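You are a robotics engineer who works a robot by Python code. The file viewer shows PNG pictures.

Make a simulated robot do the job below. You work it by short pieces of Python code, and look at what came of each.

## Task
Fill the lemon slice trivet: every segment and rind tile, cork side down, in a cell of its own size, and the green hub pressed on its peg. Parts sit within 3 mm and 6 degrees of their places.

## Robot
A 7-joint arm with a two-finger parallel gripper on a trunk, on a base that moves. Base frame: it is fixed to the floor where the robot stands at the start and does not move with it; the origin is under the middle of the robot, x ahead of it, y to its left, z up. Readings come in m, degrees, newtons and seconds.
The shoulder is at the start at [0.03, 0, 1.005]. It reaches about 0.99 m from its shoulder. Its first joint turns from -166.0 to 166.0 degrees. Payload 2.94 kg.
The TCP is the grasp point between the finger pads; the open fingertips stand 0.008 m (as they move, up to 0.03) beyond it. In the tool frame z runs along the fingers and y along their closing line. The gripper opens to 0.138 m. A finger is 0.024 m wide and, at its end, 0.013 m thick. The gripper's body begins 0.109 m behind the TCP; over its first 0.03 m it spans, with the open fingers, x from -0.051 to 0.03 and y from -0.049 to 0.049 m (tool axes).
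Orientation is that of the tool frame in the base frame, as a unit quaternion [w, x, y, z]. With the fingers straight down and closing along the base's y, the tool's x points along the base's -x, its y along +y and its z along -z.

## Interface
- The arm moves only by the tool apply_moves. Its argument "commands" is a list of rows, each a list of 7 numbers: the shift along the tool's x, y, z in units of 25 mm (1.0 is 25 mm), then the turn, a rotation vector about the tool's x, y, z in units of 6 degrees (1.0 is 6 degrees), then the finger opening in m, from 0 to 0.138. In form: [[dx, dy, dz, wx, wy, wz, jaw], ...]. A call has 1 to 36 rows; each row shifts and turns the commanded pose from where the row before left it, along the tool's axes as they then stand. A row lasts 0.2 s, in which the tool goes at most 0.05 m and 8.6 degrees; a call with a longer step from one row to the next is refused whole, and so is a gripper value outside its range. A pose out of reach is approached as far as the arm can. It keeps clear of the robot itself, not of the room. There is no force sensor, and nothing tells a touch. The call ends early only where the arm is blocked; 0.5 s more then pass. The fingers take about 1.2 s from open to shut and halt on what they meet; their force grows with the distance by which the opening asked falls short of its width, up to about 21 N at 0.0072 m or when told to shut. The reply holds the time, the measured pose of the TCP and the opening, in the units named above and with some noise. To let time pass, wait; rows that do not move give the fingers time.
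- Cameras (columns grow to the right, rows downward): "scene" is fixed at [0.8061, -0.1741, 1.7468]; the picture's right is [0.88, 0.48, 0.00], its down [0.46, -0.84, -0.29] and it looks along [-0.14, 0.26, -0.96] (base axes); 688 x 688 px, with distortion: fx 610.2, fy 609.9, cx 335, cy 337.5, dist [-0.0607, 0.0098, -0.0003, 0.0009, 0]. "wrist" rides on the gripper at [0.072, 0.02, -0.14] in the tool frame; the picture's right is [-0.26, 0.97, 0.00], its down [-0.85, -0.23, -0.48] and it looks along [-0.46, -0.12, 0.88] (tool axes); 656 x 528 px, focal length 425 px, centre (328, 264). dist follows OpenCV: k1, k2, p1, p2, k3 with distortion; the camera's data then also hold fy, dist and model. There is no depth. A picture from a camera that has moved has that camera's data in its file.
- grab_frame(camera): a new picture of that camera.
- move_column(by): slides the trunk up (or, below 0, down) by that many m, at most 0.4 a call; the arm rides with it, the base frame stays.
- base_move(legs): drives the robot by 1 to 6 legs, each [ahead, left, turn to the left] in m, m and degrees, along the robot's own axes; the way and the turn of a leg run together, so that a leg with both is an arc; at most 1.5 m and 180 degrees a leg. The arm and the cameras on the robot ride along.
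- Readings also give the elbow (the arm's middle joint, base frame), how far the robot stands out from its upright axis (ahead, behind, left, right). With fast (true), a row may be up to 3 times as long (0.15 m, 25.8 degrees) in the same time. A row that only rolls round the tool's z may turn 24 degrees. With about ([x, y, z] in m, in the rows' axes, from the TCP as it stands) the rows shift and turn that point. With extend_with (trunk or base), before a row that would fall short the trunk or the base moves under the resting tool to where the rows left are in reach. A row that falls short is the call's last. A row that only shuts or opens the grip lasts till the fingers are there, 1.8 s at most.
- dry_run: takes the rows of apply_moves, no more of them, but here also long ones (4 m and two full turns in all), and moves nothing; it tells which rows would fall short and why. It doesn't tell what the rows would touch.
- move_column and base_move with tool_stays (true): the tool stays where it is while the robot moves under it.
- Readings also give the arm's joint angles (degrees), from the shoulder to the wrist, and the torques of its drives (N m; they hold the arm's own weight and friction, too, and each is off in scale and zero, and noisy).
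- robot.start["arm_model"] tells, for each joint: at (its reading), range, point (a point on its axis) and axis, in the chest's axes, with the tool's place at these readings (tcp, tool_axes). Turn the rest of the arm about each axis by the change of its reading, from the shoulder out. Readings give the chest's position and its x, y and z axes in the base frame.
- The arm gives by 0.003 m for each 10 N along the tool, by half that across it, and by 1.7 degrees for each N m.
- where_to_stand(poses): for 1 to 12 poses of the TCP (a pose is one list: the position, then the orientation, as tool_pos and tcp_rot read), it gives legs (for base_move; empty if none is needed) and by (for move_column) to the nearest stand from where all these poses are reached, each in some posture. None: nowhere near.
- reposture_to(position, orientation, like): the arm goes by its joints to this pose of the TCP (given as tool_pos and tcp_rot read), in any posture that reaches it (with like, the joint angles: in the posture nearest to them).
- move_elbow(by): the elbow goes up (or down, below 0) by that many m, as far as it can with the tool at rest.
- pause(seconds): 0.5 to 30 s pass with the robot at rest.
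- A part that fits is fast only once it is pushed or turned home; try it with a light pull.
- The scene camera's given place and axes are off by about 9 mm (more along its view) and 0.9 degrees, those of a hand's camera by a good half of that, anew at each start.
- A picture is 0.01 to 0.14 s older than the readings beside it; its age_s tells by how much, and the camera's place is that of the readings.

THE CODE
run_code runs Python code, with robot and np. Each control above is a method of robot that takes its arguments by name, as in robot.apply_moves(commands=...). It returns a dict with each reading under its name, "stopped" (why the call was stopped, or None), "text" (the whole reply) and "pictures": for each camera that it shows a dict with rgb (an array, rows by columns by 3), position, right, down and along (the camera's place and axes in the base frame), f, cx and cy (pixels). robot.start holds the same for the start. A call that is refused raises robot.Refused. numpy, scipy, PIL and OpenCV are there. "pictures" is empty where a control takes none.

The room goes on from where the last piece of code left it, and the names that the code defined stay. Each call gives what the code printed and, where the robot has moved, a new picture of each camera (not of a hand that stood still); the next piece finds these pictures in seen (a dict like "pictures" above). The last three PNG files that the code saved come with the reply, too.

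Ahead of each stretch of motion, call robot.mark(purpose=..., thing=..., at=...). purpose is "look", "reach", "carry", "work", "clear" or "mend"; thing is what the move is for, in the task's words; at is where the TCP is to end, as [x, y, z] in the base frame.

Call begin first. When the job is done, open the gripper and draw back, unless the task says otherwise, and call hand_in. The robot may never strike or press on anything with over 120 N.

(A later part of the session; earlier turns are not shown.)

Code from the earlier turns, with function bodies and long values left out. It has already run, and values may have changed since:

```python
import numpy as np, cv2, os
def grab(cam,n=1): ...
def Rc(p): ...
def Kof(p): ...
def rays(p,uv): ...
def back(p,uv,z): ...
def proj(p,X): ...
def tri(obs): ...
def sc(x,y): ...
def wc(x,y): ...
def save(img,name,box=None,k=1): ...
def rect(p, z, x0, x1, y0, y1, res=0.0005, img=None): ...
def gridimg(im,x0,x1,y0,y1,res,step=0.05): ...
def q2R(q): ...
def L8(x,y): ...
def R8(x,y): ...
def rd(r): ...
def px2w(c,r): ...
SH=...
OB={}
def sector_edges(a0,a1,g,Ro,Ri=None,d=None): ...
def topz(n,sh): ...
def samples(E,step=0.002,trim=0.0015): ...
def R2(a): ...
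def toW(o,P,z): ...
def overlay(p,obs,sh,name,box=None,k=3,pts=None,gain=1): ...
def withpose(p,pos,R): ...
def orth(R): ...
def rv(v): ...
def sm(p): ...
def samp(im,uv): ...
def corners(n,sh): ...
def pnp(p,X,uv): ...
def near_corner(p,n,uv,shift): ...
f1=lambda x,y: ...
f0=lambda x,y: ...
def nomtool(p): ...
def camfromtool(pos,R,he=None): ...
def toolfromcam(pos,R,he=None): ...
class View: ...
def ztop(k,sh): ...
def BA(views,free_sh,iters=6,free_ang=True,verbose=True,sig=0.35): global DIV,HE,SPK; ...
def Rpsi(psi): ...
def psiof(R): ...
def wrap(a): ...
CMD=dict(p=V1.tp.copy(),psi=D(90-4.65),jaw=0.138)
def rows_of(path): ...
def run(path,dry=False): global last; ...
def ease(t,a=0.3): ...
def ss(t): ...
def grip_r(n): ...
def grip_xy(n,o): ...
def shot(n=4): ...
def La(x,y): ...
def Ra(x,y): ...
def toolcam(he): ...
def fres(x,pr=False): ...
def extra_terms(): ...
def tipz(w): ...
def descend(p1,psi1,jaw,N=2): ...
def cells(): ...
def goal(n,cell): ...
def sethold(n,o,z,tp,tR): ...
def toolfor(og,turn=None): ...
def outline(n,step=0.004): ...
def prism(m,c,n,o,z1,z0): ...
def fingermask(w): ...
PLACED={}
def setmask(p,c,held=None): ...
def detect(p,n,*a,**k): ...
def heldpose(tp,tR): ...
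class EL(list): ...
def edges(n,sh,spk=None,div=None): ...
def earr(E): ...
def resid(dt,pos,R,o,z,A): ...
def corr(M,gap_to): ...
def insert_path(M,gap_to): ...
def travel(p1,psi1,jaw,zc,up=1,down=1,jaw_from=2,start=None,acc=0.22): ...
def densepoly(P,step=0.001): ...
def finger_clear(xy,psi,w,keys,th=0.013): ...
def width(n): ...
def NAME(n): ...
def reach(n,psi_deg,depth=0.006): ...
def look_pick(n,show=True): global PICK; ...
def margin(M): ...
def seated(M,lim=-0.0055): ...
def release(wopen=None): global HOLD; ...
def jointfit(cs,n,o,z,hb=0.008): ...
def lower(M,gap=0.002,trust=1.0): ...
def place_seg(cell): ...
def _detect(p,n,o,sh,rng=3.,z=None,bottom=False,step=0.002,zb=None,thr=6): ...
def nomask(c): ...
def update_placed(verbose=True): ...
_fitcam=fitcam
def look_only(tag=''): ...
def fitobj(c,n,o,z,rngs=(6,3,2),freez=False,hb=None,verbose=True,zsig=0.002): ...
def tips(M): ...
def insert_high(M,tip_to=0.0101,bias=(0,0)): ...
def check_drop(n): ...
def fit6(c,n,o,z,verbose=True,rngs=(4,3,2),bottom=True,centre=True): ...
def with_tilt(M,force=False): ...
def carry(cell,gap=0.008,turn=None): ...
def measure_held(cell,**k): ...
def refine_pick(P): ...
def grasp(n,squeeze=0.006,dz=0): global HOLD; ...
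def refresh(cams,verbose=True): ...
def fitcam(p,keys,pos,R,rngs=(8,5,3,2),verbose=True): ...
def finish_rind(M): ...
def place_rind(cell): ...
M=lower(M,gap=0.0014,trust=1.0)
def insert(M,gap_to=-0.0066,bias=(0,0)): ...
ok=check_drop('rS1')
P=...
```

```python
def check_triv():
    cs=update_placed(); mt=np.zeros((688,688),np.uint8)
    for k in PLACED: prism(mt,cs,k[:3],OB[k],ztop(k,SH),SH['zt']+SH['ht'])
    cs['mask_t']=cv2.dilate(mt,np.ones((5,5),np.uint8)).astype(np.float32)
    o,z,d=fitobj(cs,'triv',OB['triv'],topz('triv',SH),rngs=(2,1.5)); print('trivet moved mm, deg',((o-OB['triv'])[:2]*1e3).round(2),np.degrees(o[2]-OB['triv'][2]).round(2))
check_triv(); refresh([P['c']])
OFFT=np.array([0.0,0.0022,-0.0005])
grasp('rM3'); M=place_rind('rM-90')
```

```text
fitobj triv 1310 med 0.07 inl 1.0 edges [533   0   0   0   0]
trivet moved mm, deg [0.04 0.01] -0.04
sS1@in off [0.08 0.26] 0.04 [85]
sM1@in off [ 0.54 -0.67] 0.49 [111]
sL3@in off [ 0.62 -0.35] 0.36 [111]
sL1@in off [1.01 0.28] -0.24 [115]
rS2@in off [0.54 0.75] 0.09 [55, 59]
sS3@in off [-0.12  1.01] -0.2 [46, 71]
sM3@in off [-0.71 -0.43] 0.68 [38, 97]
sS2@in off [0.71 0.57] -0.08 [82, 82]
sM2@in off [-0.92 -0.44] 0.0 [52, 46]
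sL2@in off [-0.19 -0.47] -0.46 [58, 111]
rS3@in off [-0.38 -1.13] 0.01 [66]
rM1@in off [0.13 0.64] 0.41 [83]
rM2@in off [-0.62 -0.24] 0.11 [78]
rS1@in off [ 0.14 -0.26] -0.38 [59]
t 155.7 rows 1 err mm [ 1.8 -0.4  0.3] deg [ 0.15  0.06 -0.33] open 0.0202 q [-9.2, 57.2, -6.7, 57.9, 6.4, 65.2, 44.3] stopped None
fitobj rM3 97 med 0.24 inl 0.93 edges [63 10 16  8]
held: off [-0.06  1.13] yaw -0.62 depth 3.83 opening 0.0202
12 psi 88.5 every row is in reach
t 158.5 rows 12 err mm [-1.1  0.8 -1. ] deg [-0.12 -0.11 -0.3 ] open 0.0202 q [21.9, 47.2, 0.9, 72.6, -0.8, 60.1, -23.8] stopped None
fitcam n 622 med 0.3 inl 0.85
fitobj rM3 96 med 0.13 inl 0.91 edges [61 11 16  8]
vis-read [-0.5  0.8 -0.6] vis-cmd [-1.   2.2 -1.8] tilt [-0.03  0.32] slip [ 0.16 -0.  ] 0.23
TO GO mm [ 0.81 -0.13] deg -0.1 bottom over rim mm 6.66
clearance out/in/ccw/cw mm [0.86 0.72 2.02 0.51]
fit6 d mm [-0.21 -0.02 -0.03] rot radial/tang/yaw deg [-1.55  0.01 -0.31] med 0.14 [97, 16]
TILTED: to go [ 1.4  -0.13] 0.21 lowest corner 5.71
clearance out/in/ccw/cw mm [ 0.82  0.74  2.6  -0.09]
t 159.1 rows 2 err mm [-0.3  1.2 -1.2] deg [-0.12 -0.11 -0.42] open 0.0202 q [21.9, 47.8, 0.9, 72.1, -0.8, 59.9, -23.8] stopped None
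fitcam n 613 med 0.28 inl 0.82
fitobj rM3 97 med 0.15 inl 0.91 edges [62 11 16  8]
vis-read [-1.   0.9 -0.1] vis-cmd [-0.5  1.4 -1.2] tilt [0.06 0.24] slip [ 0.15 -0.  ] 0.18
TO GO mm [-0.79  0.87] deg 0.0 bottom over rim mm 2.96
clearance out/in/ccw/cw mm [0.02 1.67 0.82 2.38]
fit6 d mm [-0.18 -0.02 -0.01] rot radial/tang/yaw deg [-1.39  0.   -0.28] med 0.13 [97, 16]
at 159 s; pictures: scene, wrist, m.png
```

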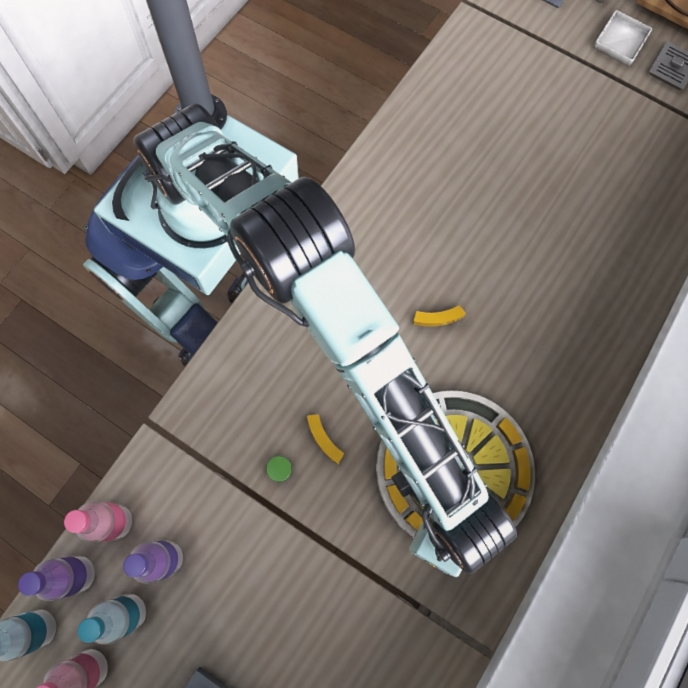

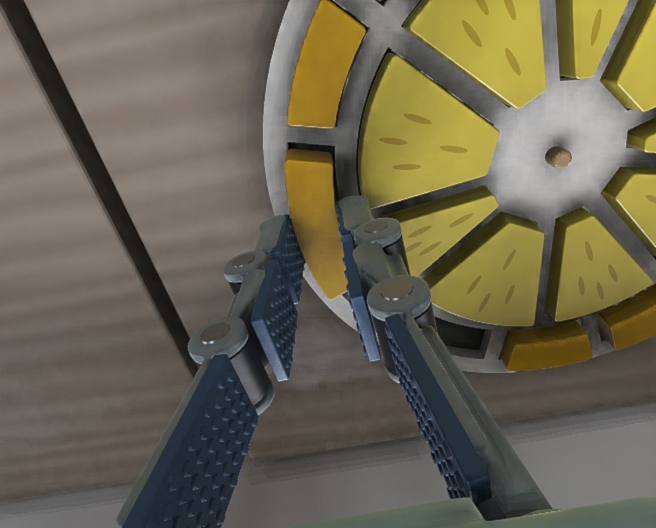

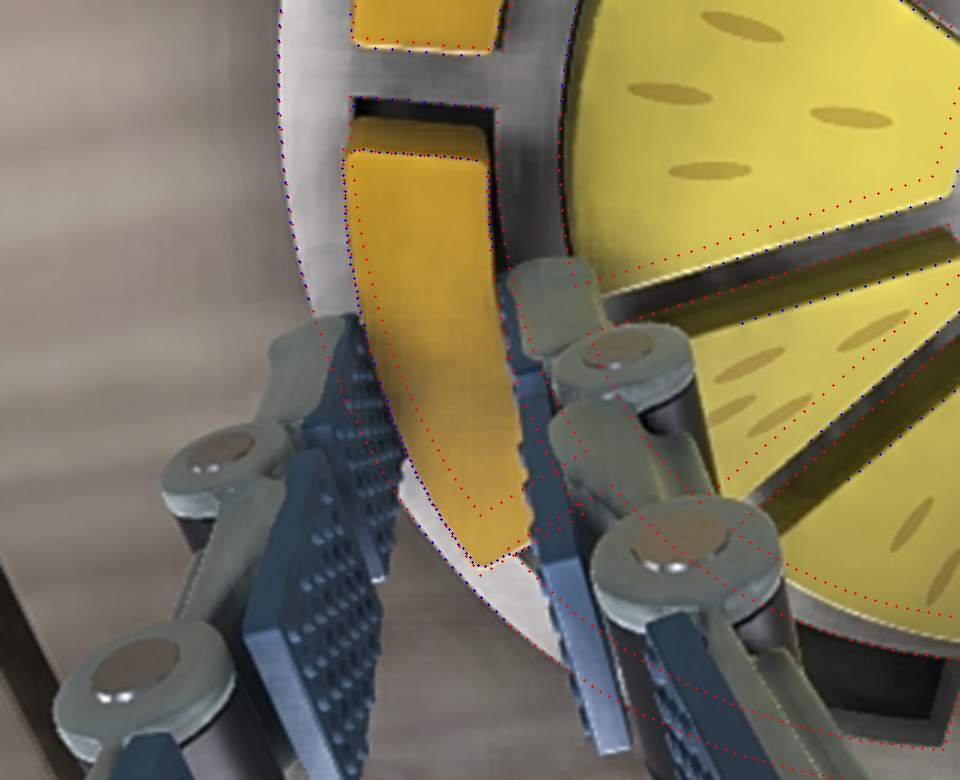

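```python
_det_old=_detect
def detect(p,n,o,sh,rng=3.,z=None,bottom=False,step=0.002,zb=None,thr=6):
    if n!='triv' or bottom: return _det_old(dict(p,mask=p['mask_t']) if (n=='triv' and 'mask_t' in p) else p,n,o,sh,rng,z,bottom,step,zb,thr)
    E=edges(n,sh); P_,N,I=samples(E,step); zt_=topz(n,sh); X=toW(o,P_,zt_); Nw=np.c_[N@R2(o[2]).T,np.zeros(len(N))]; Tw=np.c_[-Nw[:,1],Nw[:,0],Nw[:,2]]
    uv=proj(p,X); t=proj(p,X+Tw*1e-4)-uv; t/=np.linalg.norm(t,axis=1)[:,None]; m=np.c_[t[:,1],-t[:,0]]
    sc_=np.sum((proj(p,X+Nw*1e-4)-uv)*m,1)/1e-4; m*=np.sign(sc_)[:,None]; sc_=np.abs(sc_)
    side=np.sum((proj(p,toW(o,P_,sh['zt']))-uv)*m,1); H,W=p['img'].shape[:2]
    ok=(((X-p['position'])@p['along'])>0.05)&(uv[:,0]>4)&(uv[:,0]<W-5)&(uv[:,1]>4)&(uv[:,1]<H-5)&((I>0)|(side<0.3)|(side>4))
    mk=p.get('mask_t',p.get('mask'))
    if mk is not None: ok&=samp(mk,np.where(ok[:,None],uv,0)[:,None,:])[:,0]<0.5
    if ok.sum()<3: return None
    uv,m,I,sc_,P_=uv[ok],m[ok],I[ok],sc_[ok],P_[ok]; sg=np.where(I==0,-1,1)
    ts=np.arange(-rng-2.5,rng+2.51,0.25); pr=samp(sm(p),uv[:,None,:]+ts[None,:,None]*m[:,None,:]); L=pr@np.array([0.2,0.3,0.5])
    G=(L[:,4:]-L[:,:-4])*sg[:,None]*1.7; tg=ts[2:-2]; j=np.where(np.abs(tg)<=rng,G,-1).argmax(1); a=np.arange(len(j))
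    y0,y1,y2=G[a,j-2],G[a,j],G[a,j+2]; good=(y1>8)&(y1>=G[a,j-1])&(y1>=G[a,j+1]); tt=tg[j]+0.5*np.clip((y0-y2)/(2*(y0-2*y1+y2)-1e-9),-1,1)
    w=pr[a,np.clip(j+2+8*sg,0,len(ts)-1)]; w2=pr[a,np.clip(j+2-8*sg,0,len(ts)-1)]
    good&=(w.min(1)>50)&(w.max(1)-w.min(1)<24)&~(w2[:,2]>w2[:,0]*1.15+6)
    if good.sum()<3: return None
    q=(uv+tt[:,None]*m)[good]; nn=cv2.undistortPoints(q.reshape(-1,1,2),Kof(p),np.asarray(p.get('dist',np.zeros(5)),float)).reshape(-1,2)
    return dict(n=n,uv=q,ray=np.c_[nn,np.ones(len(nn))],I=I[good],sc=sc_[good],bottom=False,P=P_[good])
def setmask(p,c,held=None):
    m=fingermask(p['rd']['opening'])
    if held: prism(m,c,*held)
    md=cv2.dilate(m,np.ones((7,7),np.uint8)); p['mask']=md.astype(np.float32); mt=np.zeros_like(m); ms=np.zeros_like(m)
    for k in PLACED:
        z=ztop(k,SH); prism(mt,c,k[:3],OB[k],z,z-0.001); prism(ms,c,k[:3],OB[k],z,z-0.006)
    p['mask_t']=(md|cv2.dilate(mt,np.ones((7,7),np.uint8))|ms).astype(np.float32)
def fitcam(p,keys,pos,R,rngs=(8,5,3,2),verbose=True):
    pos,R,dets=_fitcam(p,keys,pos,R,rngs,False)
    k2=[k for k in keys if '@' not in k]
    if 'held_' in p: setmask(p,withpose(p,pos,R),p['held_'])
    if sum(len(d['I']) for d in dets if '@' not in d['k'])>200: keys=k2
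    return _fitcam(p,keys,pos,R,(2,1.5),verbose)
_sm2=setmask
def setmask(p,c,held=None):
    _sm2(p,c,held); p['held_']=held
M=measure_held('rM-90')
overlay(M['c'],{},SH,'a.png',(230,0,656,420),3,np.vstack([e['uv'] for e in M['dets']]),1.2);
```

```text
fitcam n 239 med 0.11 inl 0.98
fitobj rM3 94 med 0.16 inl 0.93 edges [61  9 16  8]
vis-read [-1.   1.3  0.6] vis-cmd [-0.5  1.8 -0.6] tilt [ 0.23 -0.13] slip [ 0.12 -0.01] 0.17
TO GO mm [-0.82  0.61] deg -0.0 bottom over rim mm 3.58
clearance out/in/ccw/cw mm [0.26 1.41 0.72 2.31]
fit6 d mm [-0.16 -0.02 -0.01] rot radial/tang/yaw deg [-1.19 -0.   -0.28] med 0.14 [97, 16]
at 159 s; pictures: m.png, a.png
```

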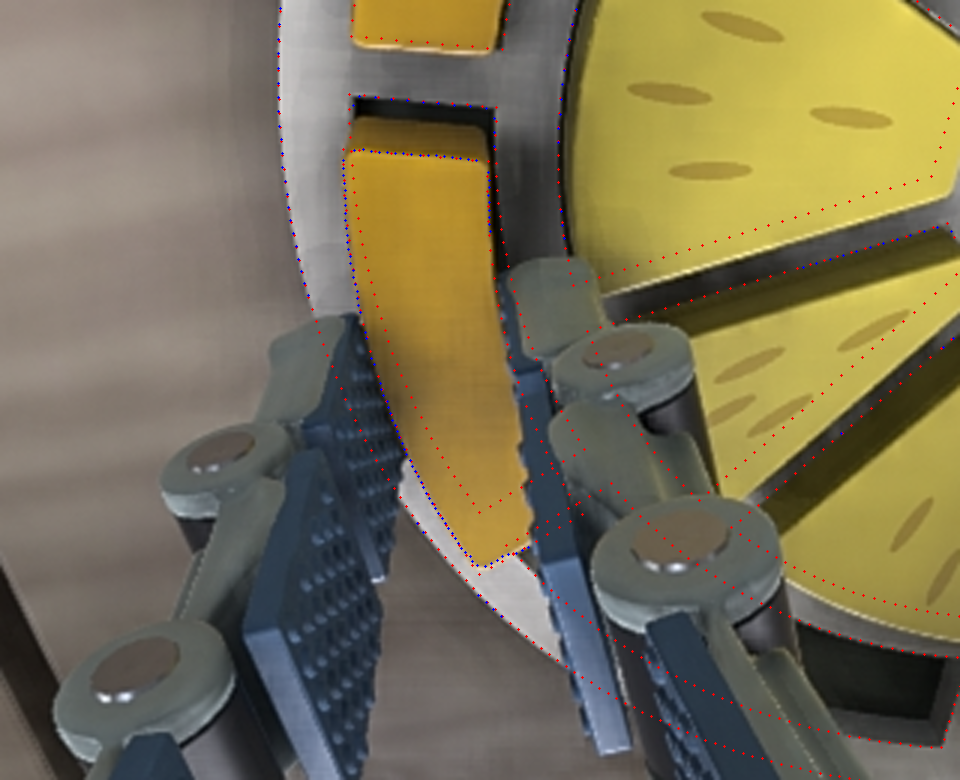

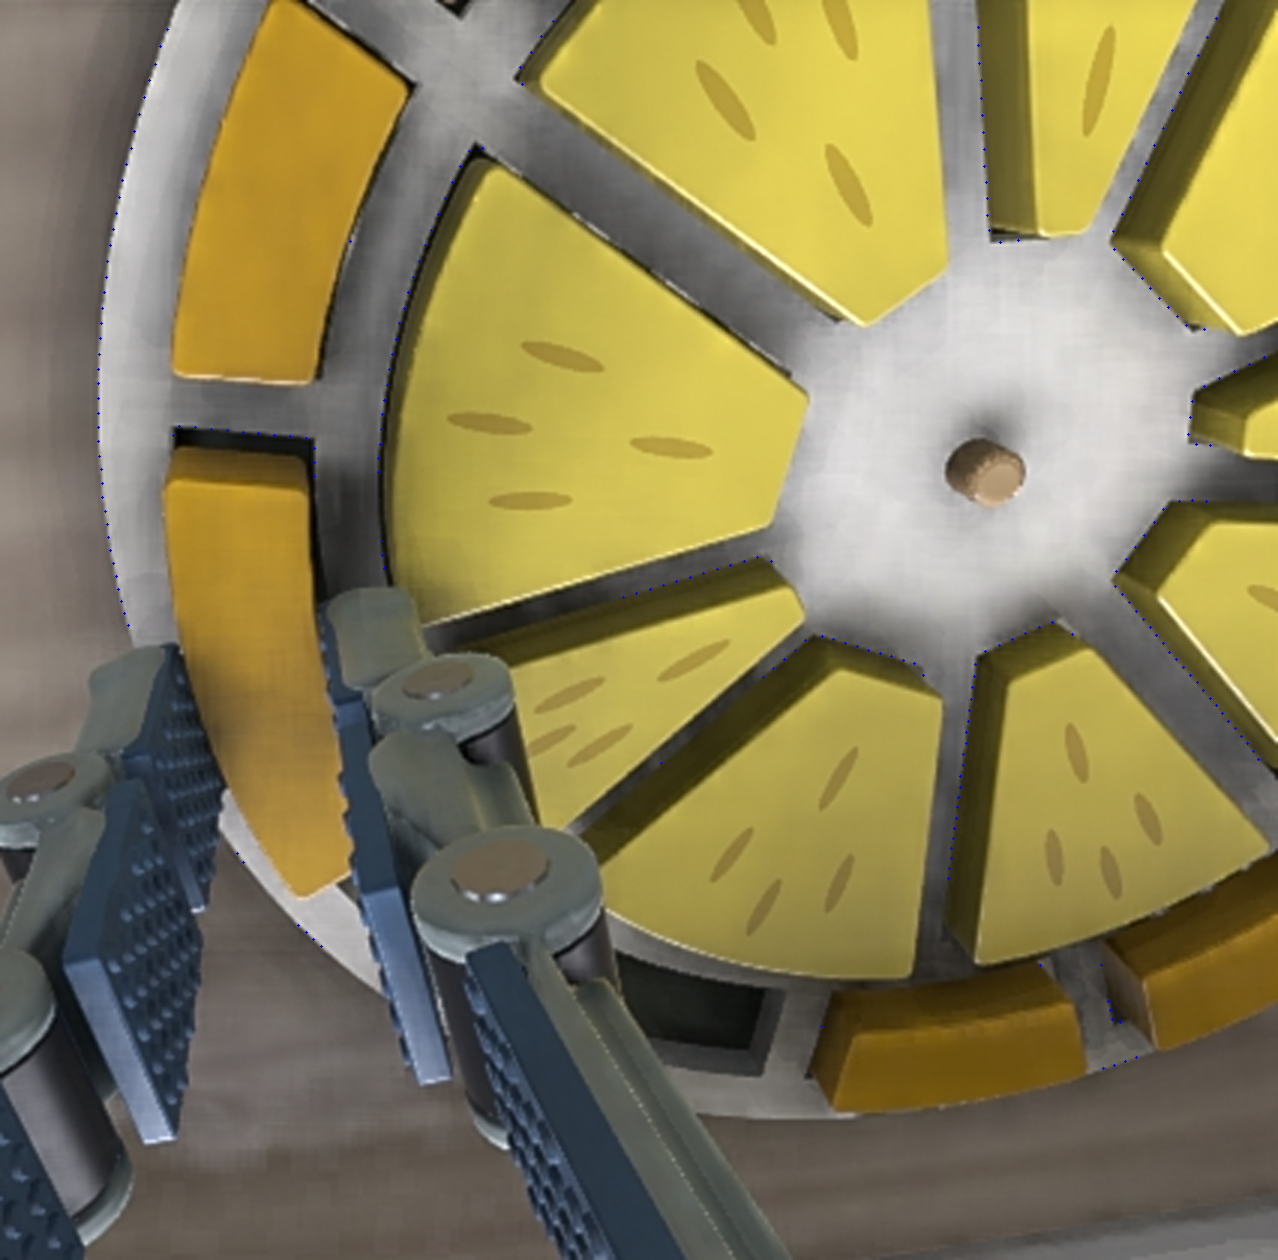

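```python
def nudge(M,gap=0.0017,gain=0.65):
    run(descend(CMD['p']+np.r_[gain*M['dxy'],gap-M['gap']],CMD['psi']+0.6*M['da'],CMD['jaw'],2)); return measure_held(M['cell'])
M=nudge(dict(M,dxy=np.array([-0.0006,0.00065])))
if M['margin']>0.3:
    ok=finish_rind(M); print(ok)
    if ok:
        OFF=np.array([0.0012,0.0018,0.0]); P=refine_pick(reach('rL2',79,depth=0.0035))
```

```text
t 159.6 rows 2 err mm [-1.3  0.6 -1.1] deg [-0.12 -0.23 -0.42] open 0.0202 q [21.9, 47.7, 0.9, 72.7, -0.8, 59.4, -23.8] stopped None
fitcam n 250 med 0.11 inl 0.98
fitobj rM3 93 med 0.12 inl 0.94 edges [61  9 16  7]
vis-read [-0.   1.9  1.3] vis-cmd [-0.5  2.4  0. ] tilt [ 0.22 -0.11] slip [ 0.1  -0.01] 0.24
TO GO mm [-0.35 -0.43] deg -0.08 bottom over rim mm 2.3
clearance out/in/ccw/cw mm [1.44 0.6  0.83 1.47]
fit6 d mm [-0.15 -0.02 -0.03] rot radial/tang/yaw deg [-1.07 -0.   -0.25] med 0.13 [97, 16]
t 160.5 rows 3 err mm [-0.5  1.1 -0.3] deg [-0.12 -0.11 -0.38] open 0.0202 q [21.9, 48.1, 0.9, 72.7, -0.8, 59.0, -23.8] stopped None
fitcam n 241 med 0.12 inl 0.98
fitobj rM3 95 med 0.17 inl 0.89 edges [62  9 16  8]
vis-read [-0.3  1.1  0. ] vis-cmd [-0.6  2.1 -0.4] tilt [ 0.17 -0.11] slip [ 0.02 -0.01] 0.14
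TO GO mm [-0.01  0.09] deg 0.01 bottom over rim mm -2.29
clearance out/in/ccw/cw mm [0.98 1.15 1.33 1.36]
fit6 d mm [-0.12 -0.03 -0.05] rot radial/tang/yaw deg [-1.14 -0.01 -0.3 ] med 0.15 [96]
tips over rim 10.0 [0.0001, 0.0, 1.0]
t 161.9 rows 1 err mm [-1.1  0.6 -1.7] deg [ 0.23 -0.12 -0.38] open 0.0232 q [22.0, 48.1, 1.0, 72.5, -0.7, 59.3, -23.9] stopped None
released vis-cmd [-0.77  2.59 -0.27] tips over rim 10.0 [-0.0001, 0.0, 1.0]
fitobj rM3 105 med 0.24 inl 0.89 edges [67 11 16 11]
dropped: off [-0.03  0.04] 0.16 free top 8.66
True
12 every row is in reach
t 164.9 rows 12 err mm [-1.4  2.6 -1.8] deg [ 0.33 -0.15 -0.11] open 0.0323 q [9.0, 13.2, 1.7, 139.4, -0.3, 27.4, -0.6] stopped None
fitcam n 282 med 0.23 inl 0.96
fitobj rL2 164 med 0.34 inl 1.0 edges [68 70 16 10]
vis-read [ 0.9  0.2 -1.3] vis-cmd [ 0.5  2.  -2.7] tilt [0.25 0.17]
tile off along/across mm [-0.1 -0.7] yaw 0.06 grip depth mm 6.22
refined depth 6.06 read says 4.97 [0.21 0.2 ]
at 165 s; pictures: scene, wrist, a.png, m.png
```

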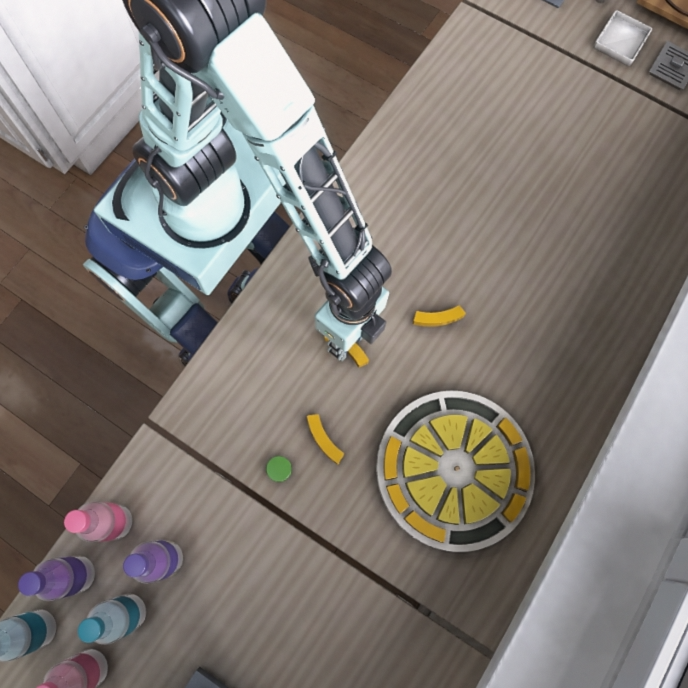

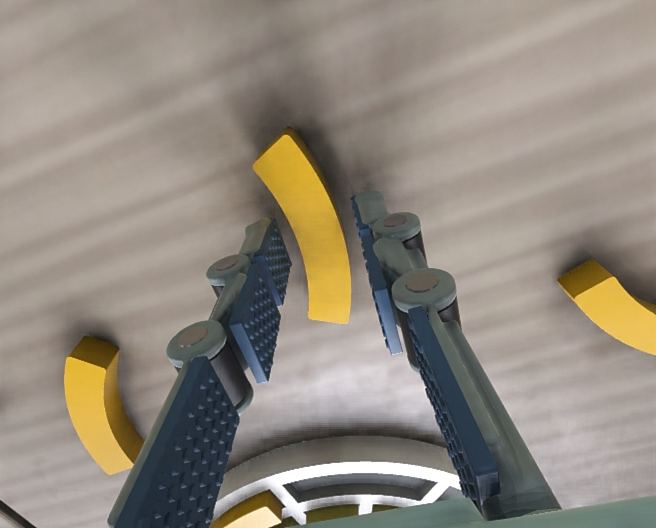

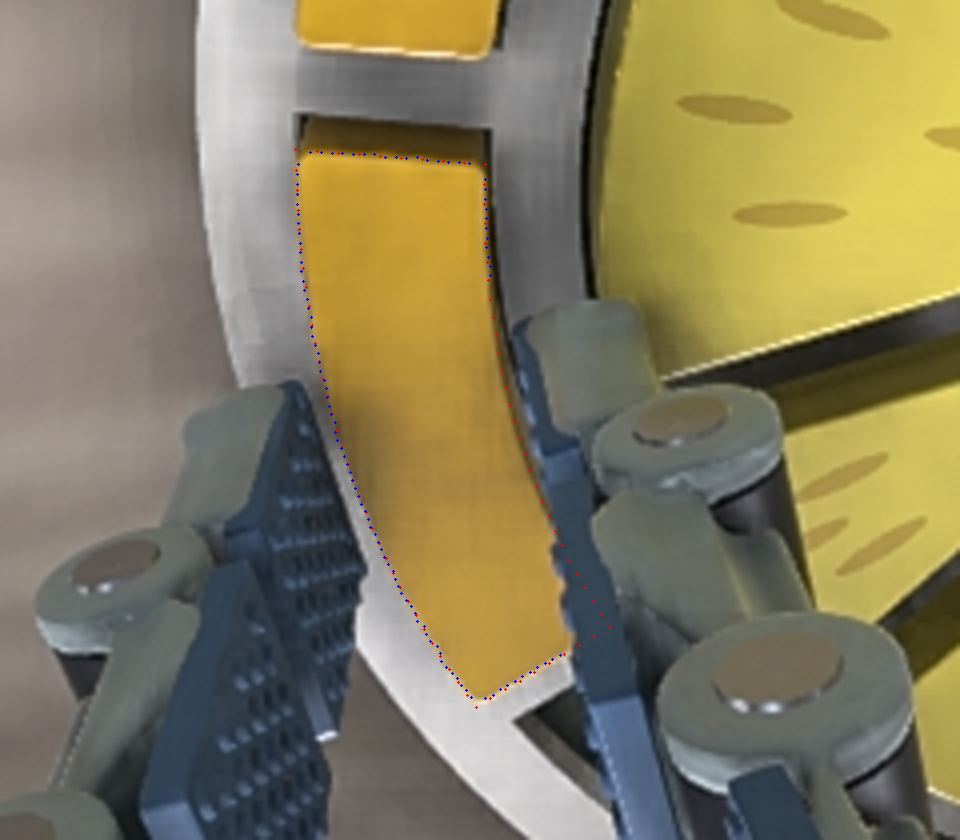

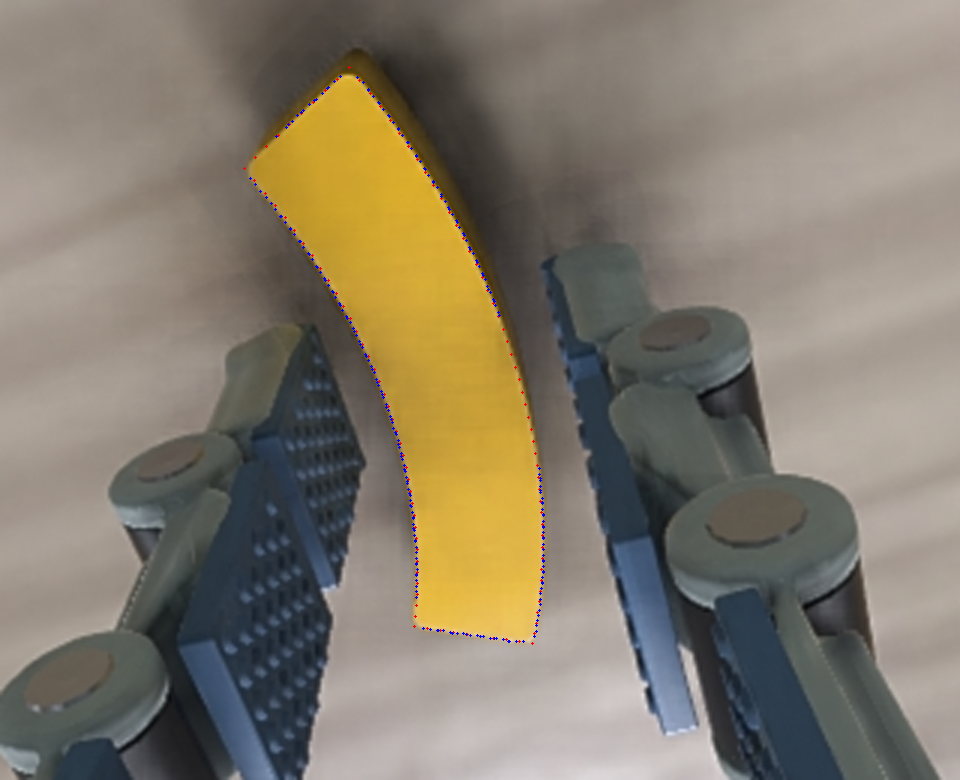

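```python
grasp('rL2',dz=0.002); OFFT=np.array([-0.0002,0.0018,-0.0006]); M=place_rind('rL+100')
```

```text
t 165.8 rows 2 err mm [-1.7  1.3 -0.9] deg [ 0.33 -0.15 -0.11] open 0.0204 q [9.0, 12.7, 1.7, 139.3, -0.2, 27.9, -0.7] stopped None
fitobj rL2 140 med 0.31 inl 0.72 edges [41 67 16 16]
held: off [-0.01 -1.44] yaw -1.46 depth 3.87 opening 0.0204
10 psi 103.3 every row is in reach
t 168.4 rows 10 err mm [-0.2  1.8 -3.3] deg [ 0.09  0.24 -0.22] open 0.0204 q [6.4, 36.2, 6.3, 93.4, -4.7, 50.7, -16.1] stopped None
fitcam n 437 med 0.11 inl 0.99
fitobj rL2 128 med 0.42 inl 0.88 edges [43 53 16 16]
vis-read [-0.8  0.5  0.6] vis-cmd [-0.6  2.  -2.2] tilt [-0.06  0.11] slip [-0.07 -0.07] 0.07
TO GO mm [ 0.53 -0.14] deg 0.07 bottom over rim mm 6.37
clearance out/in/ccw/cw mm [0.58 1.08 0.65 1.48]
fit6 d mm [-0.15  0.03  0.31] rot radial/tang/yaw deg [-0.36 -0.06 -0.05] med 0.31 [127, 24]
t 169.0 rows 2 err mm [ 0.6  2.4 -1.9] deg [ 0.09  0.24 -0.26] open 0.0204 q [6.4, 36.6, 6.3, 93.5, -4.8, 50.3, -16.1] stopped None
fitcam n 431 med 0.12 inl 0.99
fitobj rL2 125 med 0.43 inl 0.9 edges [43 50 16 16]
vis-read [-0.8  0.9  0.8] vis-cmd [-0.8  1.9 -0.8] tilt [-0.02  0.14] slip [-0.06 -0.07] 0.08
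TO GO mm [ 0.29 -0.04] deg 0.08 bottom over rim mm 3.64
clearance out/in/ccw/cw mm [0.8  1.   0.78 1.22]
fit6 d mm [-0.11  0.04  0.29] rot radial/tang/yaw deg [-0.34 -0.06 -0.08] med 0.35 [114, 24]
at 169 s; pictures: scene, wrist, m.png
```

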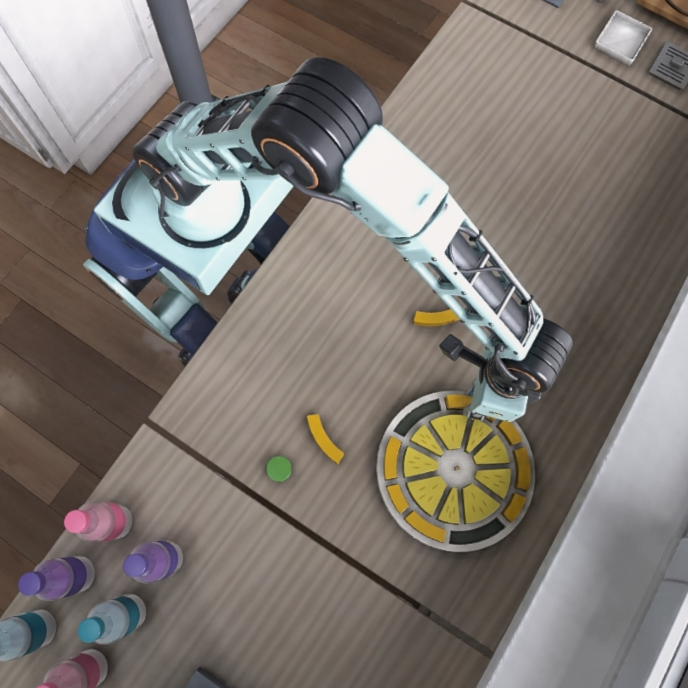

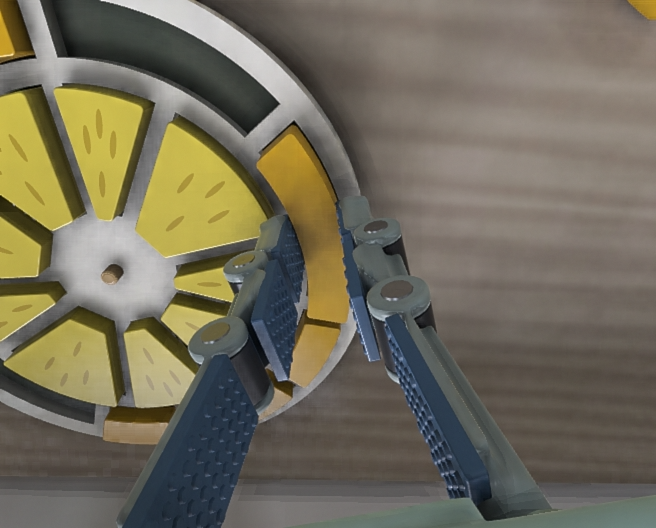

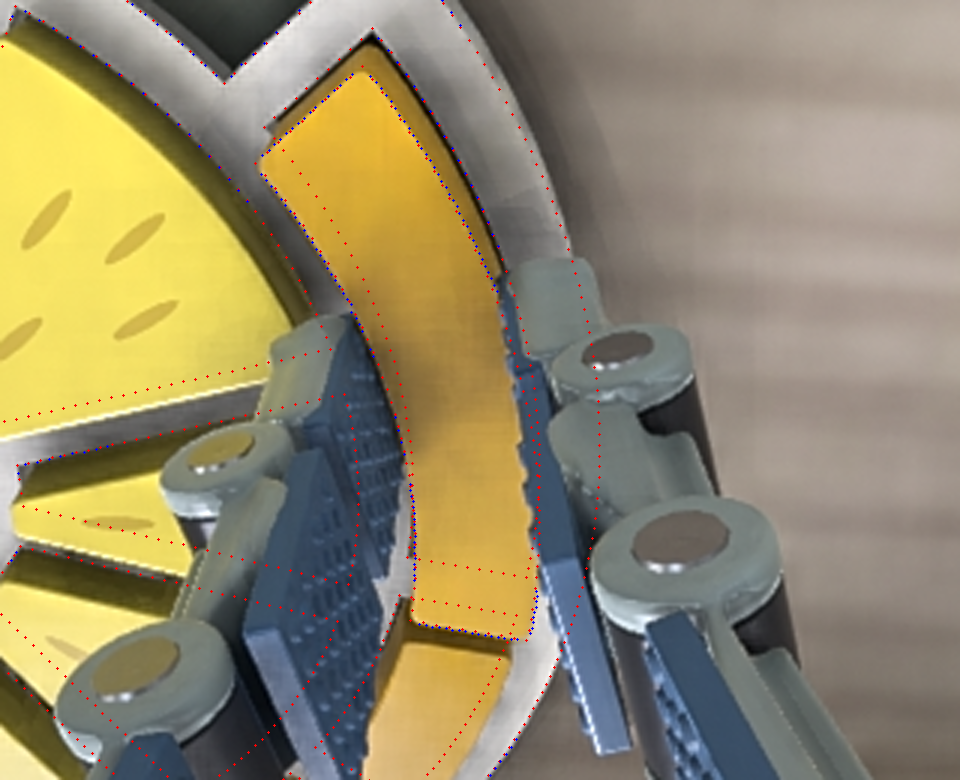

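```python
ok=finish_rind(M); print(ok)
if ok:
    OFF=np.array([0.0005,0.0014,-0.001]); P=refine_pick(reach('rL1',127,depth=0.0035))
```

```text
t 170.0 rows 3 err mm [-0.8  0.9 -0.4] deg [ 0.09  0.24 -0.3 ] open 0.0204 q [6.4, 37.0, 6.2, 93.6, -4.8, 49.7, -16.0] stopped None
fitcam n 438 med 0.11 inl 0.98
fitobj rL2 126 med 0.45 inl 0.86 edges [43 51 16 16]
vis-read [-0.5  1.4 -0.1] vis-cmd [-0.8  2.  -0.2] tilt [-0.04  0.12] slip [-0.05 -0.09] 0.13
TO GO mm [ 0.13 -0.08] deg 0.02 bottom over rim mm -1.26
clearance out/in/ccw/cw mm [0.9  1.11 0.91 1.1 ]
fit6 d mm [-0.1   0.02  0.27] rot radial/tang/yaw deg [-0.37  0.06 -0.  ] med 0.37 [117]
tips over rim 11.0 [0.0, 0.0, 1.0]
t 170.8 rows 1 err mm [-0.8  0.8 -0.4] deg [ 0.09  0.24 -0.3 ] open 0.0238 q [6.4, 37.0, 6.2, 93.6, -4.8, 49.7, -16.0] stopped None
released vis-cmd [-1.07  1.69 -0.51] tips over rim 10.57 [0.0, 0.0, 1.0]
fitobj rL2 107 med 0.13 inl 0.96 edges [21 70 16]
dropped: off [-0.15  0.19] 0.69 free top 11.2
True
8 every row is in reach
t 172.8 rows 8 err mm [ 0.4 -0.3 -1.6] deg [0.22 0.07 0.01] open 0.0325 q [-0.7, 25.9, 13.2, 118.2, -9.3, 37.0, -22.1] stopped None
fitcam n 249 med 0.15 inl 0.92
fitobj rL1 167 med 0.25 inl 0.91 edges [92 44 16 15]
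vis-read [ 0.   1.7 -0.4] vis-cmd [ 0.1  1.2 -1.5] tilt [-0.08 -0.09]
tile off along/across mm [-0.1 -0.4] yaw -0.2 grip depth mm 4.02
refined depth 4.29 read says 3.61 [0.02 0.1 ]
at 173 s; pictures: scene, wrist, a.png, m.png
```

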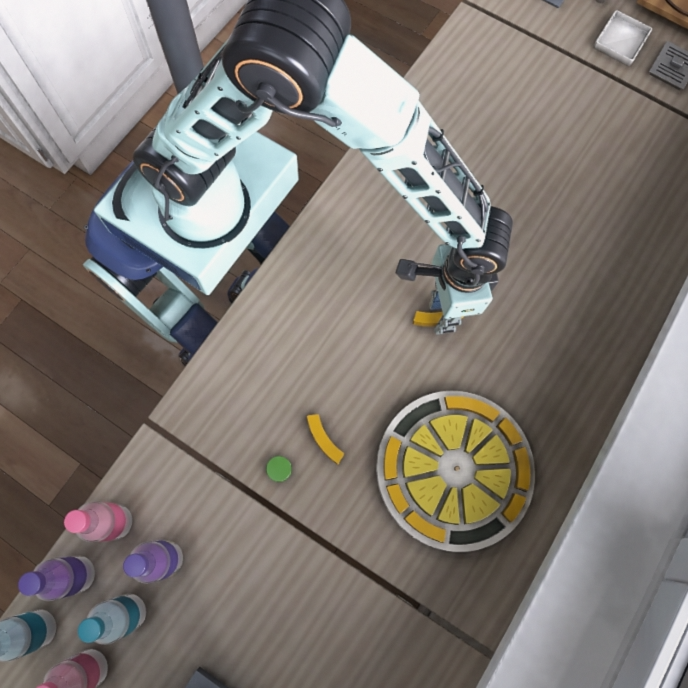

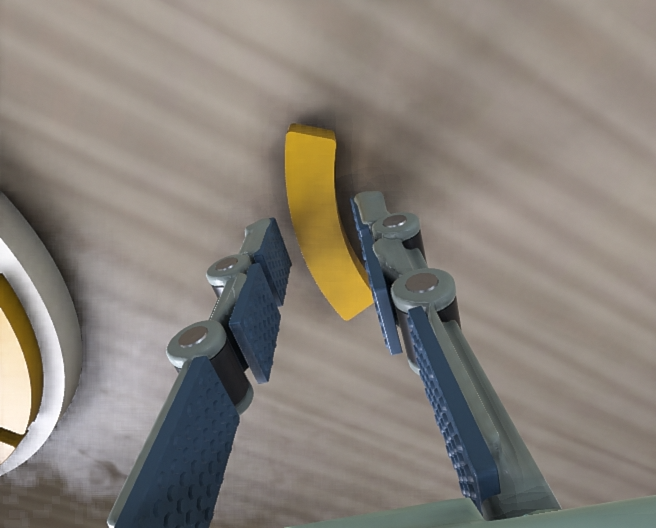

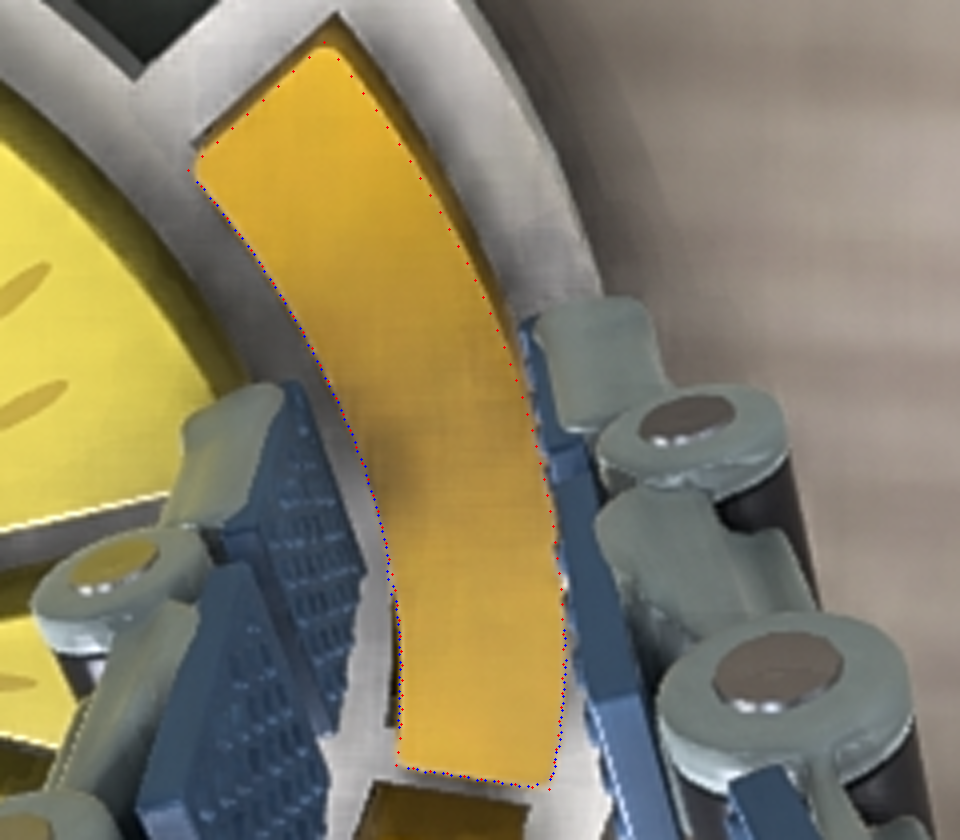

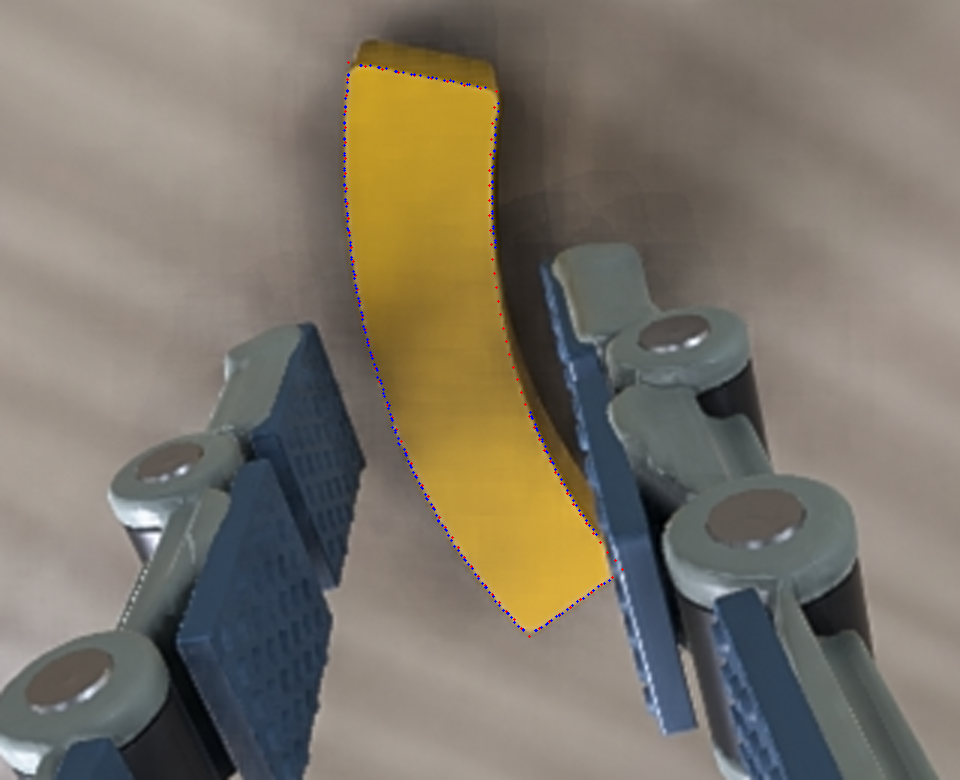

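```python
grasp('rL1',dz=0.0005); OFFT=np.array([-0.0005,0.002,-0.0005]); M=place_rind('rL-50')
```

```text
t 173.9 rows 2 err mm [-0.8  1.4 -0.7] deg [0.22 0.07 0.01] open 0.02 q [-0.7, 25.8, 13.2, 118.2, -9.2, 37.1, -22.1] stopped None
fitobj rL1 122 med 0.22 inl 0.99 edges [85 18 16  3]
held: off [-0.2  -0.43] yaw 0.61 depth 3.71 opening 0.02
13 psi 133.3 every row is in reach
t 177.0 rows 13 err mm [ 0.3  1.2 -0.5] deg [-0.08  0.21 -0.34] open 0.02 q [20.6, 59.1, 10.2, 50.2, -9.2, 71.5, -59.9] stopped None
fitcam n 272 med 0.09 inl 1.0
fitobj rL1 118 med 0.25 inl 0.96 edges [81 18 16  3]
vis-read [-1.5  2.2 -0.7] vis-cmd [-0.9  2.5 -0.6] tilt [-0.06  0.02] slip [-0.02  0.02] -0.01
TO GO mm [ 0.43 -0.56] deg 0.25 bottom over rim mm 7.85
clearance out/in/ccw/cw mm [1.48 0.22 0.64 0.63]
fit6 d mm [-0.14 -0.12  0.33] rot radial/tang/yaw deg [-1.   -0.02 -0.19] med 0.15 [119, 16]
t 177.9 rows 2 err mm [ 0.1  0.1 -2. ] deg [-0.08  0.21 -0.49] open 0.02 q [20.6, 59.7, 10.2, 50.1, -9.3, 71.0, -60.0] stopped None
fitcam n 263 med 0.09 inl 1.0
fitobj rL1 116 med 0.23 inl 0.97 edges [80 18 16  2]
vis-read [-1.3  2.5  0.2] vis-cmd [-0.8  2.1 -1.6] tilt [-0.11  0.06] slip [-0.03  0.01] -0.01
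TO GO mm [0.08 0.25] deg 0.25 bottom over rim mm 1.8
clearance out/in/ccw/cw mm [0.85 1.1  1.27 0.72]
fit6 d mm [-0.16 -0.13  0.36] rot radial/tang/yaw deg [-1.04 -0.02 -0.22] med 0.14 [117, 16]
at 178 s; pictures: scene, wrist, m.png
```

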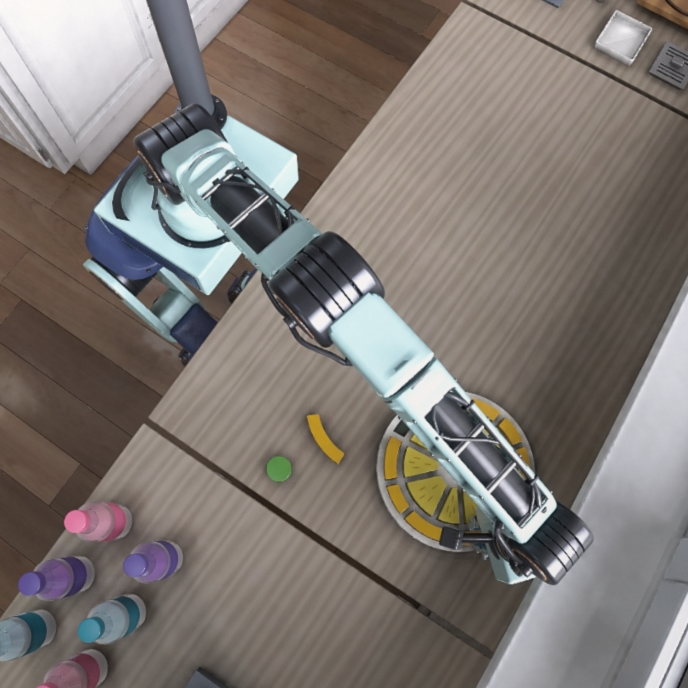

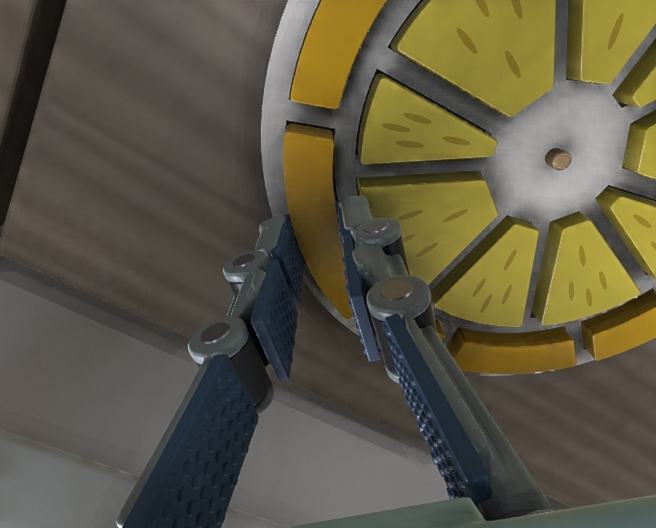

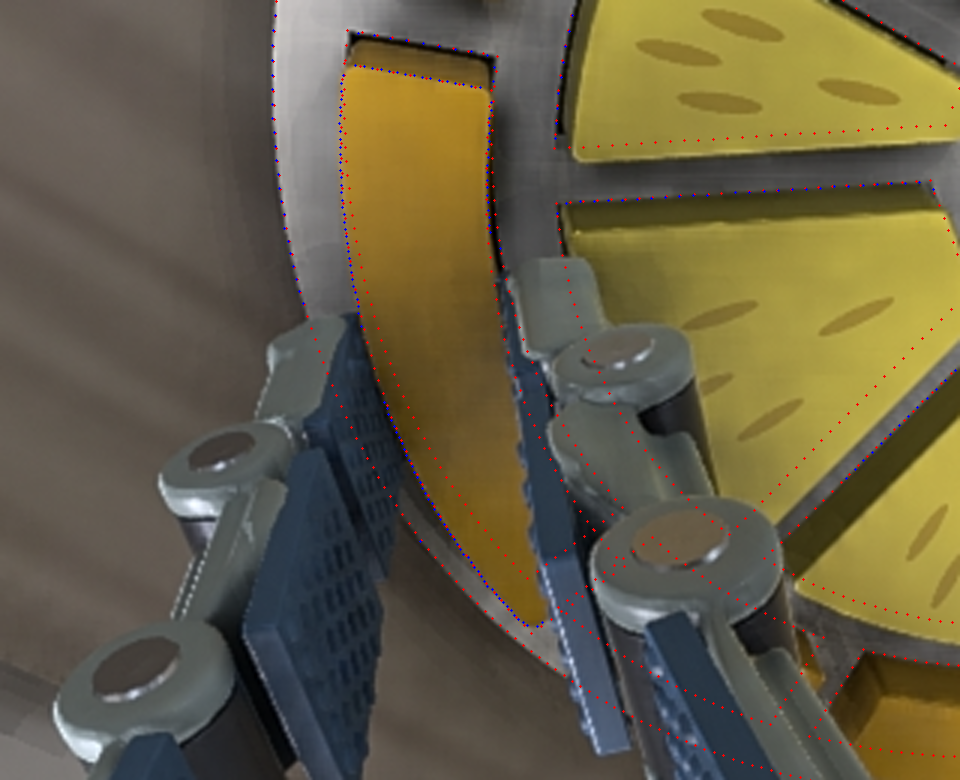

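```python
ok=finish_rind(dict(M,dxy=M['dxy']+np.array([0.0003,0.0003]))); print(ok)
if ok:
    OFF=np.array([0.0012,0.0022,-0.0012]); P=refine_pick(reach('rL3',62,depth=0.0034))
```

```text
t 178.7 rows 3 err mm [ 0.3  1.7 -0.3] deg [ 0.13  0.3  -0.11] open 0.02 q [20.5, 60.0, 10.2, 50.0, -9.4, 70.9, -60.4] stopped None
fitcam n 268 med 0.09 inl 1.0
fitobj rL1 118 med 0.25 inl 0.96 edges [81 18 16  3]
vis-read [-0.8  1.4  0.6] vis-cmd [-0.2  2.2  0.3] tilt [-0.1   0.08] slip [-0.04 -0.01] -0.0
TO GO mm [-0.77 -0.2 ] deg -0.25 bottom over rim mm -0.15
clearance out/in/ccw/cw mm [0.61 1.35 0.42 1.81]
fit6 d mm [-0.15 -0.12  0.36] rot radial/tang/yaw deg [-0.98 -0.02 -0.18] med 0.15 [119]
tips over rim 12.26 [0.0001, 0.0, 1.0]
t 179.1 rows 2 err mm [ 0.8  0.2 -1.6] deg [ 0.13  0.3  -0.11] open 0.02 q [20.5, 60.1, 10.2, 50.0, -9.4, 70.6, -60.4] stopped None
fitcam n 269 med 0.09 inl 1.0
fitobj rL1 117 med 0.29 inl 0.95 edges [80 18 16  3]
vis-read [-1.5  2.   1. ] vis-cmd [-0.2  2.2 -0.3] tilt [-0.11  0.06] slip [-0.04 -0.02] 0.02
TO GO mm [-0.7  -0.15] deg -0.28 bottom over rim mm -2.67
clearance out/in/ccw/cw mm [0.67 1.39 0.48 1.73]
fit6 d mm [-0.16 -0.13  0.39] rot radial/tang/yaw deg [-1.1  -0.02 -0.23] med 0.17 [118]
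tips 0.009747001960930233
t 180.0 rows 1 err mm [-0.2  1.5 -1.9] deg [ 0.06  0.15 -0.11] open 0.0234 q [20.5, 60.1, 10.2, 50.3, -9.4, 70.4, -60.4] stopped None
released vis-cmd [ 0.06  1.79 -1.64] tips over rim 8.26 [0.0, -0.0001, 1.0]
fitobj rL1 133 med 0.26 inl 0.89 edges [92 20 16  5]
dropped: off [1.13 0.03] 0.25 free top 10.1
True
14 every row is in reach
t 183.2 rows 14 err mm [-0.7  1.9 -0.7] deg [-0.03 -0.11  0.  ] open 0.0323 q [25.3, 23.8, -3.9, 120.9, 2.9, 35.3, -7.9] stopped None
fitcam n 236 med 0.12 inl 0.89
fitobj rL3 166 med 0.21 inl 0.93 edges [92 44 16 14]
vis-read [ 1.4  0.8 -0.6] vis-cmd [ 0.1  2.5 -1.1] tilt [ 0.28 -0.04]
tile off along/across mm [ 0.2 -1.1] yaw -0.11 grip depth mm 3.32
refined depth 3.15 read says 2.75 [0.24 0.07]
at 183 s; pictures: scene, wrist, a.png, m.png
```

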